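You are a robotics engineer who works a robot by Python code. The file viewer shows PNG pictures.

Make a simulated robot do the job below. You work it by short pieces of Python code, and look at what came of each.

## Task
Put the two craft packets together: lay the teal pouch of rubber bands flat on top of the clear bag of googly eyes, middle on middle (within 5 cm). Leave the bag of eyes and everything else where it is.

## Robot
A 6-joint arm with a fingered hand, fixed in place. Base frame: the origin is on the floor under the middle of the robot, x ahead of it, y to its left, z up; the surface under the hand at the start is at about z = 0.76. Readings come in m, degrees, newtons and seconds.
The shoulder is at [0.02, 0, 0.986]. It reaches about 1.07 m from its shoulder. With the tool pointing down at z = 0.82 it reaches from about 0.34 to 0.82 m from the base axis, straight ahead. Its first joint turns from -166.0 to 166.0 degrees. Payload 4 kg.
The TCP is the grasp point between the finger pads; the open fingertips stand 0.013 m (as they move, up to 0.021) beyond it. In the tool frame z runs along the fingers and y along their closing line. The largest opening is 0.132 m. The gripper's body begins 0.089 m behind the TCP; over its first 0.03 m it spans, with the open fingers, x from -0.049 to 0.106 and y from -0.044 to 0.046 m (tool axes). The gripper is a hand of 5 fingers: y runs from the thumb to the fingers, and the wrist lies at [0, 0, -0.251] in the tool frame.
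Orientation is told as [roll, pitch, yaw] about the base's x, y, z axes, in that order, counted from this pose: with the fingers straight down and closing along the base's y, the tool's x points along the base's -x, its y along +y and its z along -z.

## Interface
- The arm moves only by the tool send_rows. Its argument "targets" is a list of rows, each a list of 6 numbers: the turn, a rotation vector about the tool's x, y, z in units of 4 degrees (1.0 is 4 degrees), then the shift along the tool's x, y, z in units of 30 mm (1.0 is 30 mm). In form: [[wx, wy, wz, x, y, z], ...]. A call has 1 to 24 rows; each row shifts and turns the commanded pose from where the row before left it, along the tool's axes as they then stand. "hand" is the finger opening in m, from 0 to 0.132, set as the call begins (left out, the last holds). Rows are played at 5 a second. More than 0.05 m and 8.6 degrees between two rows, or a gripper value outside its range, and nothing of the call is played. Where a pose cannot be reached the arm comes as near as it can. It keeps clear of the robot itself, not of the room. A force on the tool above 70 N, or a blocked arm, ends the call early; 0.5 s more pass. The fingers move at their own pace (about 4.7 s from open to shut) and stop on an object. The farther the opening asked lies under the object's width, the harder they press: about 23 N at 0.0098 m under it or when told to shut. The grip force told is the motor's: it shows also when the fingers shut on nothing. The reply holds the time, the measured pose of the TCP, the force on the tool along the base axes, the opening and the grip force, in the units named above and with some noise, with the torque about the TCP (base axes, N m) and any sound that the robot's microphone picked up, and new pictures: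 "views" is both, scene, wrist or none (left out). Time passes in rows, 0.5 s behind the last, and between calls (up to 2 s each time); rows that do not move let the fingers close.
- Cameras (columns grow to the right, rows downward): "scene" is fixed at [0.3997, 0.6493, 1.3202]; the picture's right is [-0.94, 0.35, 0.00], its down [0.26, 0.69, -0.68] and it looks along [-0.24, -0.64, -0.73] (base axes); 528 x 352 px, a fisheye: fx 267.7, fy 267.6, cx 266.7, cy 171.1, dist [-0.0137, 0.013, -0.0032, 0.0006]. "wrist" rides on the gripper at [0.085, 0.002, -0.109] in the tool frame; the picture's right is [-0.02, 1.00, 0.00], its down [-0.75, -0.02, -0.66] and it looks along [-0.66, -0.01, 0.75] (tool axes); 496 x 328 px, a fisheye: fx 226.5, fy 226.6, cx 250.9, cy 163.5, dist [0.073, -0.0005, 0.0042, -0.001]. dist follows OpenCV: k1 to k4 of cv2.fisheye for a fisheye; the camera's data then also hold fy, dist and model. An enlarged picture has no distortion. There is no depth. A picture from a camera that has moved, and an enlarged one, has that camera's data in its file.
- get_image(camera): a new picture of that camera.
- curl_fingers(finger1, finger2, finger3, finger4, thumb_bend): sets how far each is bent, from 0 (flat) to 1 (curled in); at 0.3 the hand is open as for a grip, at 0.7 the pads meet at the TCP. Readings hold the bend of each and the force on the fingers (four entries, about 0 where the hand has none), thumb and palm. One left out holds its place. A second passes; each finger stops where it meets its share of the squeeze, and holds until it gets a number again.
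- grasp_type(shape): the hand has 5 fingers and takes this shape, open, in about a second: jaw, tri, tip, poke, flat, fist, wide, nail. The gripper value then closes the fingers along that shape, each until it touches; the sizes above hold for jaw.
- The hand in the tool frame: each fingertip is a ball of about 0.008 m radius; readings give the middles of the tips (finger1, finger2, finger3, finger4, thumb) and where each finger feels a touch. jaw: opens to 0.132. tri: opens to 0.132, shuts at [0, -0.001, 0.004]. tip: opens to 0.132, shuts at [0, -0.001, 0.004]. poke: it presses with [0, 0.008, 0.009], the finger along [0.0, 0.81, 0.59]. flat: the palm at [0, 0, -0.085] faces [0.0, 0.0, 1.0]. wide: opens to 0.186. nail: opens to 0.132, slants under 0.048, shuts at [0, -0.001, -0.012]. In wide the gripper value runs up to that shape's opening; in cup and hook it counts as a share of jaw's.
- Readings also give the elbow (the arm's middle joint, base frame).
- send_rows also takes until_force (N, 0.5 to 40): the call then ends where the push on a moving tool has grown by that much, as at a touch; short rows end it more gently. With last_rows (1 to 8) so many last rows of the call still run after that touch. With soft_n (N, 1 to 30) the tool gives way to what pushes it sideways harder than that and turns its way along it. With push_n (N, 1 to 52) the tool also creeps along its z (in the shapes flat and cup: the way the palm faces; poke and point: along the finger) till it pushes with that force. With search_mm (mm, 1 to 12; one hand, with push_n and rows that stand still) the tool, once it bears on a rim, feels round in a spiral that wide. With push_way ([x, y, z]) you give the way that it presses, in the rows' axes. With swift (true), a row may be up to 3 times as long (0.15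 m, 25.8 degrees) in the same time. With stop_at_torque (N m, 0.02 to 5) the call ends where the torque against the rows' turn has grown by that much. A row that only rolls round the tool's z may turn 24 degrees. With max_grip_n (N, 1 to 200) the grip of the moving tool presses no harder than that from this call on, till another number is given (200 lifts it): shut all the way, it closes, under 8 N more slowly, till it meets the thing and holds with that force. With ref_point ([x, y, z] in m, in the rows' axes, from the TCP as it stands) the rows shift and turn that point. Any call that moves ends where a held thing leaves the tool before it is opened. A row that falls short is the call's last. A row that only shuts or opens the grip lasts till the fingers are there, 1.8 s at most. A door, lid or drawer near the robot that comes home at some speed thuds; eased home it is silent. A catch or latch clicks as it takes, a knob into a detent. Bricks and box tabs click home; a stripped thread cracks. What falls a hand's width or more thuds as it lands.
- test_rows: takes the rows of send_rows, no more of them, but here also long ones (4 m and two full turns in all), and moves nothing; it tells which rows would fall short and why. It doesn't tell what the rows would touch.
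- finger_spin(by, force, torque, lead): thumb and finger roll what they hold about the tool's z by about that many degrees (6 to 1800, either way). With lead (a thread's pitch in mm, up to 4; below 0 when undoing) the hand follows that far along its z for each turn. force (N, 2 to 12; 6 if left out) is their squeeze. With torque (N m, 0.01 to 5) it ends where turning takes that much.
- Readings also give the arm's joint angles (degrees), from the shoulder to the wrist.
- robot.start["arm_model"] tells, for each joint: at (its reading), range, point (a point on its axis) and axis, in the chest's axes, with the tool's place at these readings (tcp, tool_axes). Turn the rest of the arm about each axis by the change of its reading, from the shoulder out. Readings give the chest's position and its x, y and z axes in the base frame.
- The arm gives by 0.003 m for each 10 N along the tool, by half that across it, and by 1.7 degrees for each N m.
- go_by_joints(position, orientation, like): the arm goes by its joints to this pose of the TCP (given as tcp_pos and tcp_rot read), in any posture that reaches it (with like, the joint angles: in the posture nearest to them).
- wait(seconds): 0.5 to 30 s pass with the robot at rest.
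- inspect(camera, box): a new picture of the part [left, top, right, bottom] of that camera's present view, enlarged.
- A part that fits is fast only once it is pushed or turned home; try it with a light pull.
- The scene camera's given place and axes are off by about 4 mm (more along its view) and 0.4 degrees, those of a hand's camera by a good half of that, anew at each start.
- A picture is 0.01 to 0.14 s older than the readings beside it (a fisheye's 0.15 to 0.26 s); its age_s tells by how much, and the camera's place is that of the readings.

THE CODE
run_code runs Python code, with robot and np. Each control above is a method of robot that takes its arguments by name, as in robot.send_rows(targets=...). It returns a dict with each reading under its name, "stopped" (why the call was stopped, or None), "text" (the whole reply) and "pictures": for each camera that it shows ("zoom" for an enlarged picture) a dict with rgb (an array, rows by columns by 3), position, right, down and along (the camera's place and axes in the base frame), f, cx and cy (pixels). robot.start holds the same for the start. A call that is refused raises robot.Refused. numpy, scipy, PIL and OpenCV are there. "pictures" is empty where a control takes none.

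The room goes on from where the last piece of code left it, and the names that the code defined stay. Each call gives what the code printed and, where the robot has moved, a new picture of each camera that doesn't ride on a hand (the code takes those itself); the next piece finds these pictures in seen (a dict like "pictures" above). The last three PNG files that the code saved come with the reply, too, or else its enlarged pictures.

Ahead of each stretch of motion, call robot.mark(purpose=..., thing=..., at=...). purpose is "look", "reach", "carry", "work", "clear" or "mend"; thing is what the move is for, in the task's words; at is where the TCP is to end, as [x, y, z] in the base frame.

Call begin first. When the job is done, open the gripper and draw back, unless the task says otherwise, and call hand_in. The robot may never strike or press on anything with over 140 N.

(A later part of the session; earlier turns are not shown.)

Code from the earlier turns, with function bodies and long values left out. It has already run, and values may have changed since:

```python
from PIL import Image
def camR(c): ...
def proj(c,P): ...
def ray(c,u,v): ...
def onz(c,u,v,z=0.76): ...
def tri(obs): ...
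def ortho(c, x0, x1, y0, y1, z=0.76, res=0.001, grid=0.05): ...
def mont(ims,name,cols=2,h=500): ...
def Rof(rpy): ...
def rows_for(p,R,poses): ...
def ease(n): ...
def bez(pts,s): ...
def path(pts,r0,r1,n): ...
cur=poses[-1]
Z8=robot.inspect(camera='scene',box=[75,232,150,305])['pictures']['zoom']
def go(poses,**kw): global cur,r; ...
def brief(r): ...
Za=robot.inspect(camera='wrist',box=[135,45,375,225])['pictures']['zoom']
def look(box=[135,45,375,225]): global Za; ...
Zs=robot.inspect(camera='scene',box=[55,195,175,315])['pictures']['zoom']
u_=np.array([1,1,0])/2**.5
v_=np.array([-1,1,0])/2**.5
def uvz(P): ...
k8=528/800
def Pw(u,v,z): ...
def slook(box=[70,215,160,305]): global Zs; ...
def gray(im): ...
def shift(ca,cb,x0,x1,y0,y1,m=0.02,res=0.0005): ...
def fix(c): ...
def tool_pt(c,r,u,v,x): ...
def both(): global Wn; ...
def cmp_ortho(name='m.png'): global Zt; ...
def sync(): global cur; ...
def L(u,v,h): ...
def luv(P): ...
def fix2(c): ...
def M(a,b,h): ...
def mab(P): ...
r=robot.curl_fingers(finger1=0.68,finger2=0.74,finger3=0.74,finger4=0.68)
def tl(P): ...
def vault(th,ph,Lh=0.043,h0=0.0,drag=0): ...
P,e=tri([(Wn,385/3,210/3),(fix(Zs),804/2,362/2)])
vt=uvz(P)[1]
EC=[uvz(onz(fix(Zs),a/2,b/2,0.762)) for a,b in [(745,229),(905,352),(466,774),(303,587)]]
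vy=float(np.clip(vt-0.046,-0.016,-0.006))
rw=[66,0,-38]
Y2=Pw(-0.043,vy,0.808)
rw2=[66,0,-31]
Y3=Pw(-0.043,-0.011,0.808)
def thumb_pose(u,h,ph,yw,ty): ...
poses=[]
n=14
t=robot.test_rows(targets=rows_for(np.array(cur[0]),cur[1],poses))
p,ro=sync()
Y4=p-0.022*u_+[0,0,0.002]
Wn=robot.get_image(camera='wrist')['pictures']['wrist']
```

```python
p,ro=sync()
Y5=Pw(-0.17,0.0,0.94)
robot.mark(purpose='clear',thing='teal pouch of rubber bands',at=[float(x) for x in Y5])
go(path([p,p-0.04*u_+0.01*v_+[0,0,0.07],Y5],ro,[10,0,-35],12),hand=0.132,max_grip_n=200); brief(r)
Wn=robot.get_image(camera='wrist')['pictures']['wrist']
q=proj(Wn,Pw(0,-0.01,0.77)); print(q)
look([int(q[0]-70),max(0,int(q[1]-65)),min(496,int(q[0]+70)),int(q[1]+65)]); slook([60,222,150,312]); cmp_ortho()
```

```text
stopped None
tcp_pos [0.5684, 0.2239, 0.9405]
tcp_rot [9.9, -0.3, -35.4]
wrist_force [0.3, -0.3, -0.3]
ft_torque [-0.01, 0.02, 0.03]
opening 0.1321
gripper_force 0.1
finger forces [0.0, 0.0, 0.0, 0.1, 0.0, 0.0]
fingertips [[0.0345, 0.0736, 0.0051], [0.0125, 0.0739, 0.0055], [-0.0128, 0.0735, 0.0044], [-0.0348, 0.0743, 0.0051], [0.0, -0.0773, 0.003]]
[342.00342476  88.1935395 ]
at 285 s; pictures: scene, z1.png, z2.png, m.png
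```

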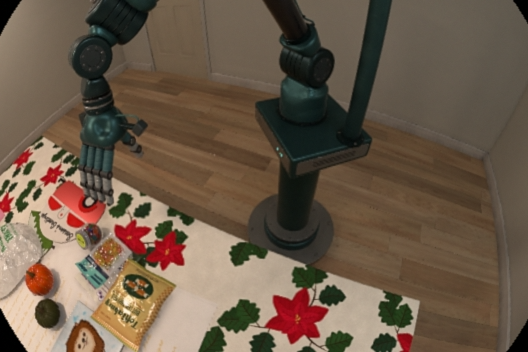

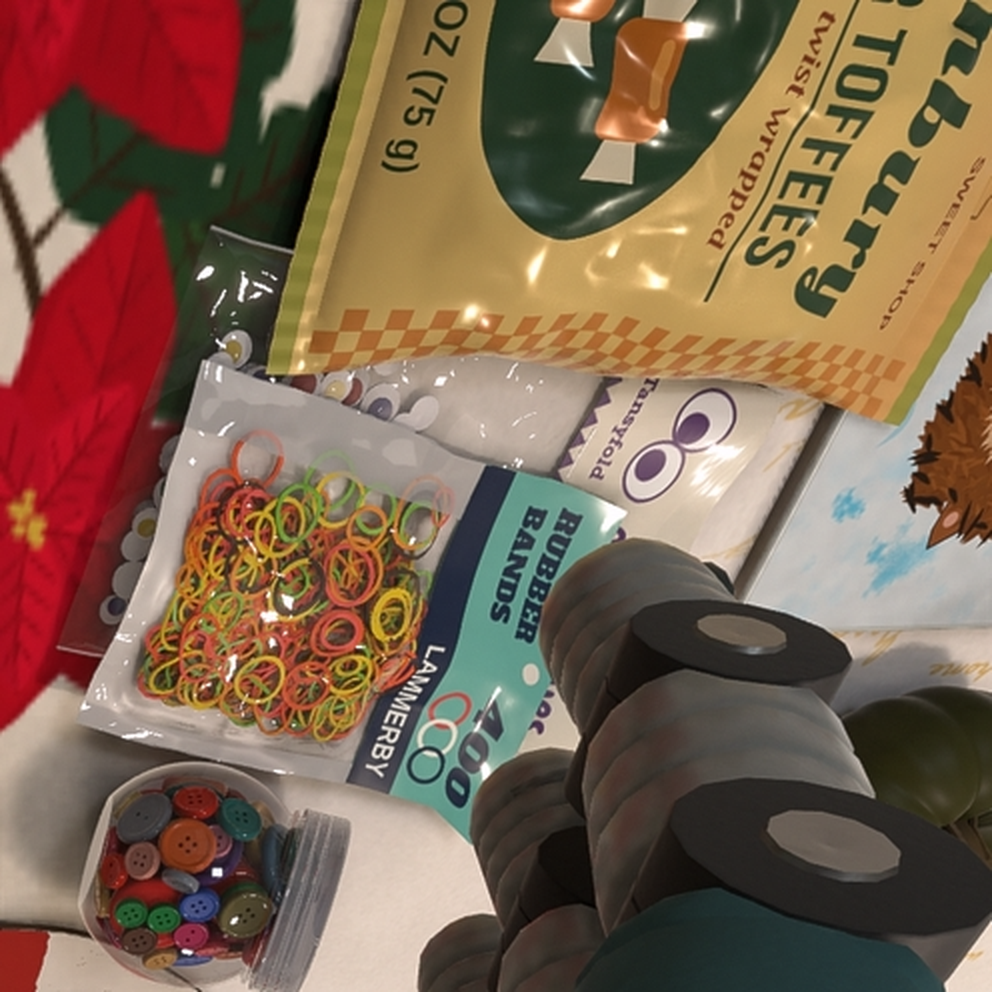

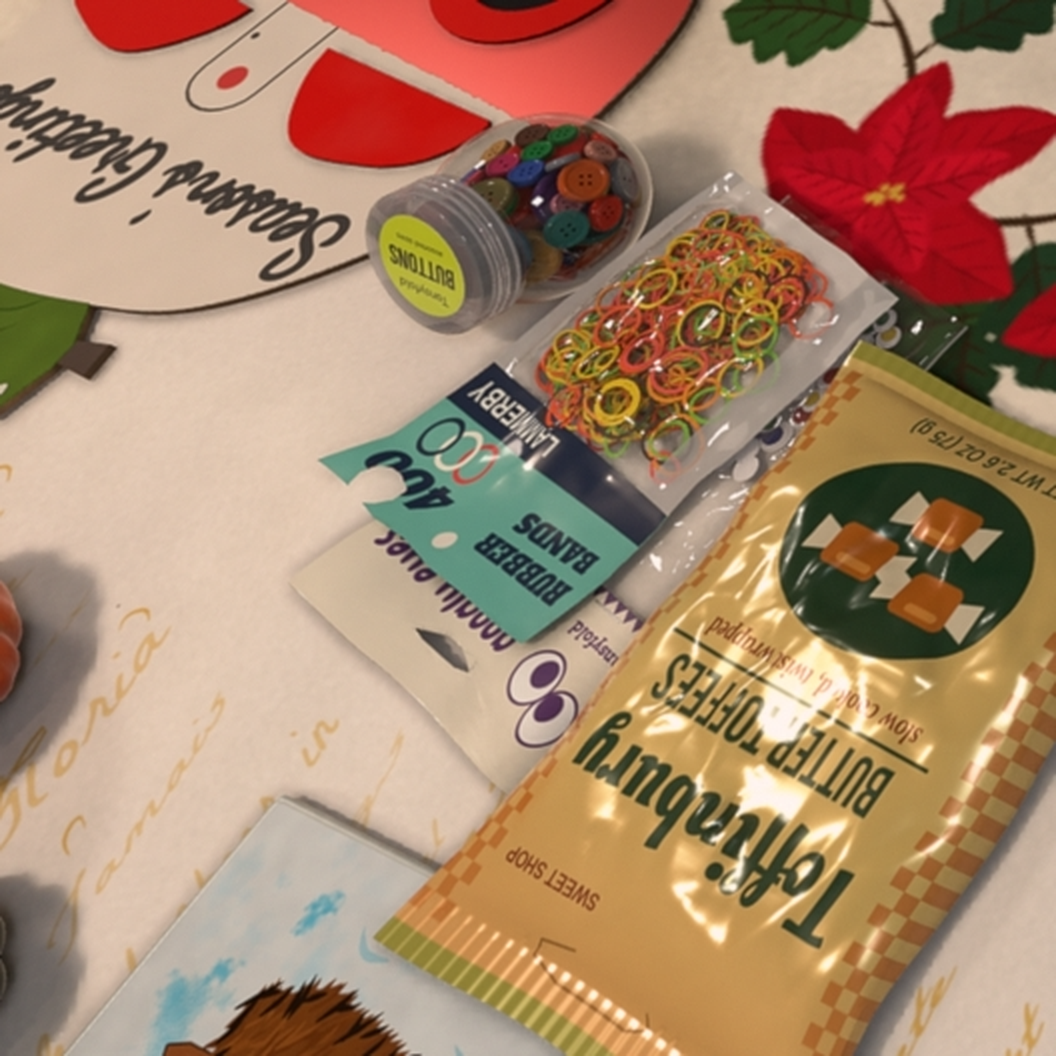

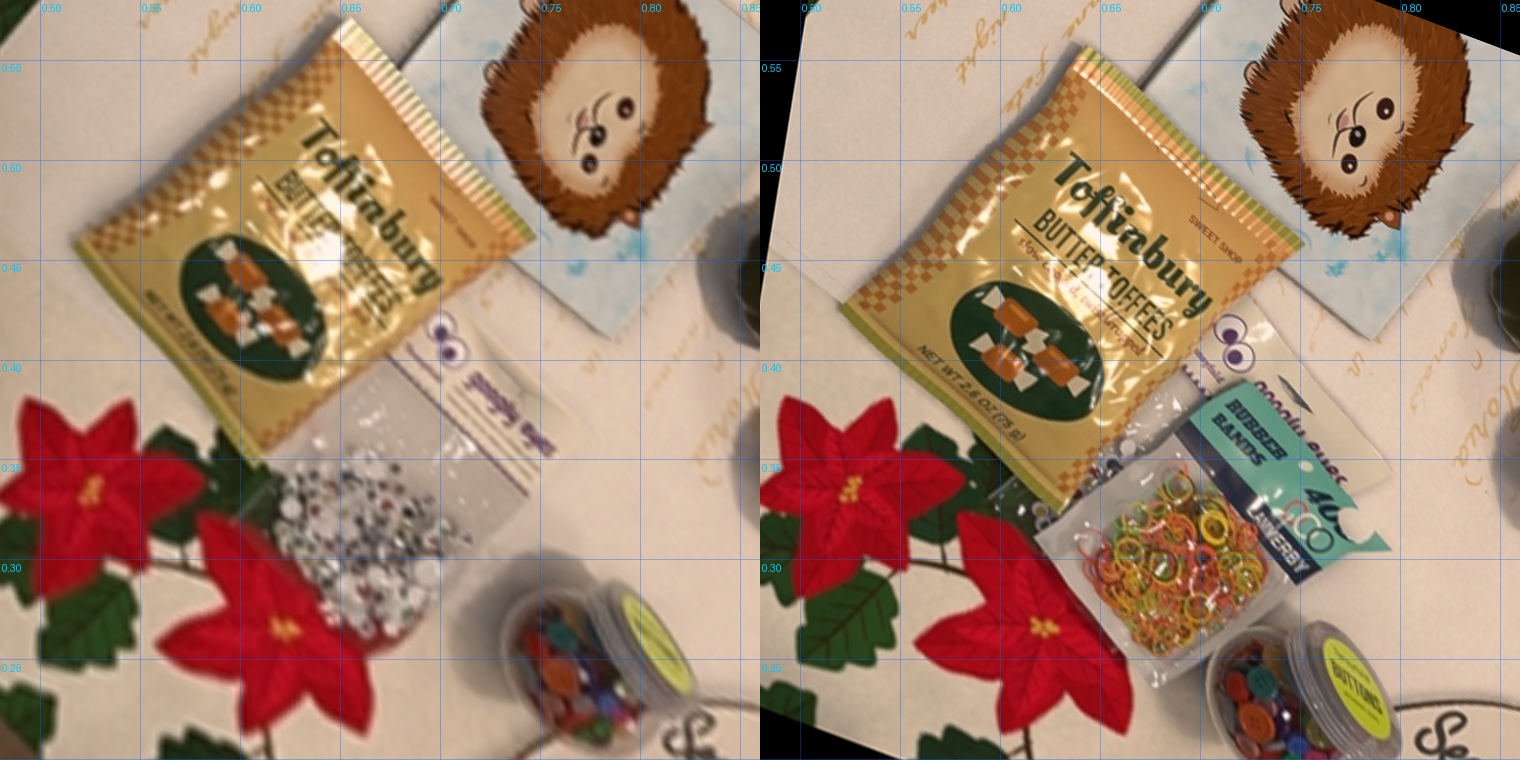

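```python
pc=[]
for a,b in [((206,359),(898,296)),((78,722),(733,170)),((628,510),(527,643))]:
    P,e=tri([(Za,a[0]/2,a[1]/2),(fix(Zs),b[0]/2,b[1]/2)]); pc.append(P); print(uvz(P),e)
pc.append(onz(fix(Zs),318/2,461/2,0.763)); pc=np.mean(pc,0)
ec=np.mean([onz(fix(Zs),a/2,b/2,0.762) for a,b in [(785,197),(968,322),(503,795),(288,580)]],0)
print('pouch',pc.round(3),'eyes',ec.round(3),'offset',np.linalg.norm((pc-ec)[:2]))
e0=np.mean([onz(fix(Z8),(a-800)*k8,b*k8,0.762) for a,b in [(1328,106),(1513,205),(1132,668),(925,527)]],0); print('eye bag moved',np.linalg.norm(ec-e0))
for n,a,b,z in [('lid',(881-800,255),(421,265),0.815),('orange button',(1045-800,168),(585,180),0.80)]:
    d=onz(Zs,b[0]/2,b[1]/2,z)-onz(Z8,a[0]*k8,a[1]*k8,z); print(n,d.round(4),np.linalg.norm(d))
```

```text
[-0.0713  0.0349  0.0101] [0.0003, 0.0003]
[-0.0813 -0.0514  0.0173] [0.0001, 0.0001]
[0.0582 0.0128 0.007 ] [0.0007, 0.0007]
pouch [0.699 0.316 0.769] eyes [0.692 0.341 0.762] offset 0.026003099076826287
eye bag moved 0.009115519181760968
lid [-0.027  -0.0193  0.    ] 0.03315636942986544
orange button [-0.0293 -0.0199  0.    ] 0.0354017236859118
at 285 s; pictures: none, as the robot has not moved
```

Request:
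hand_in()

```text
Handed in.
```

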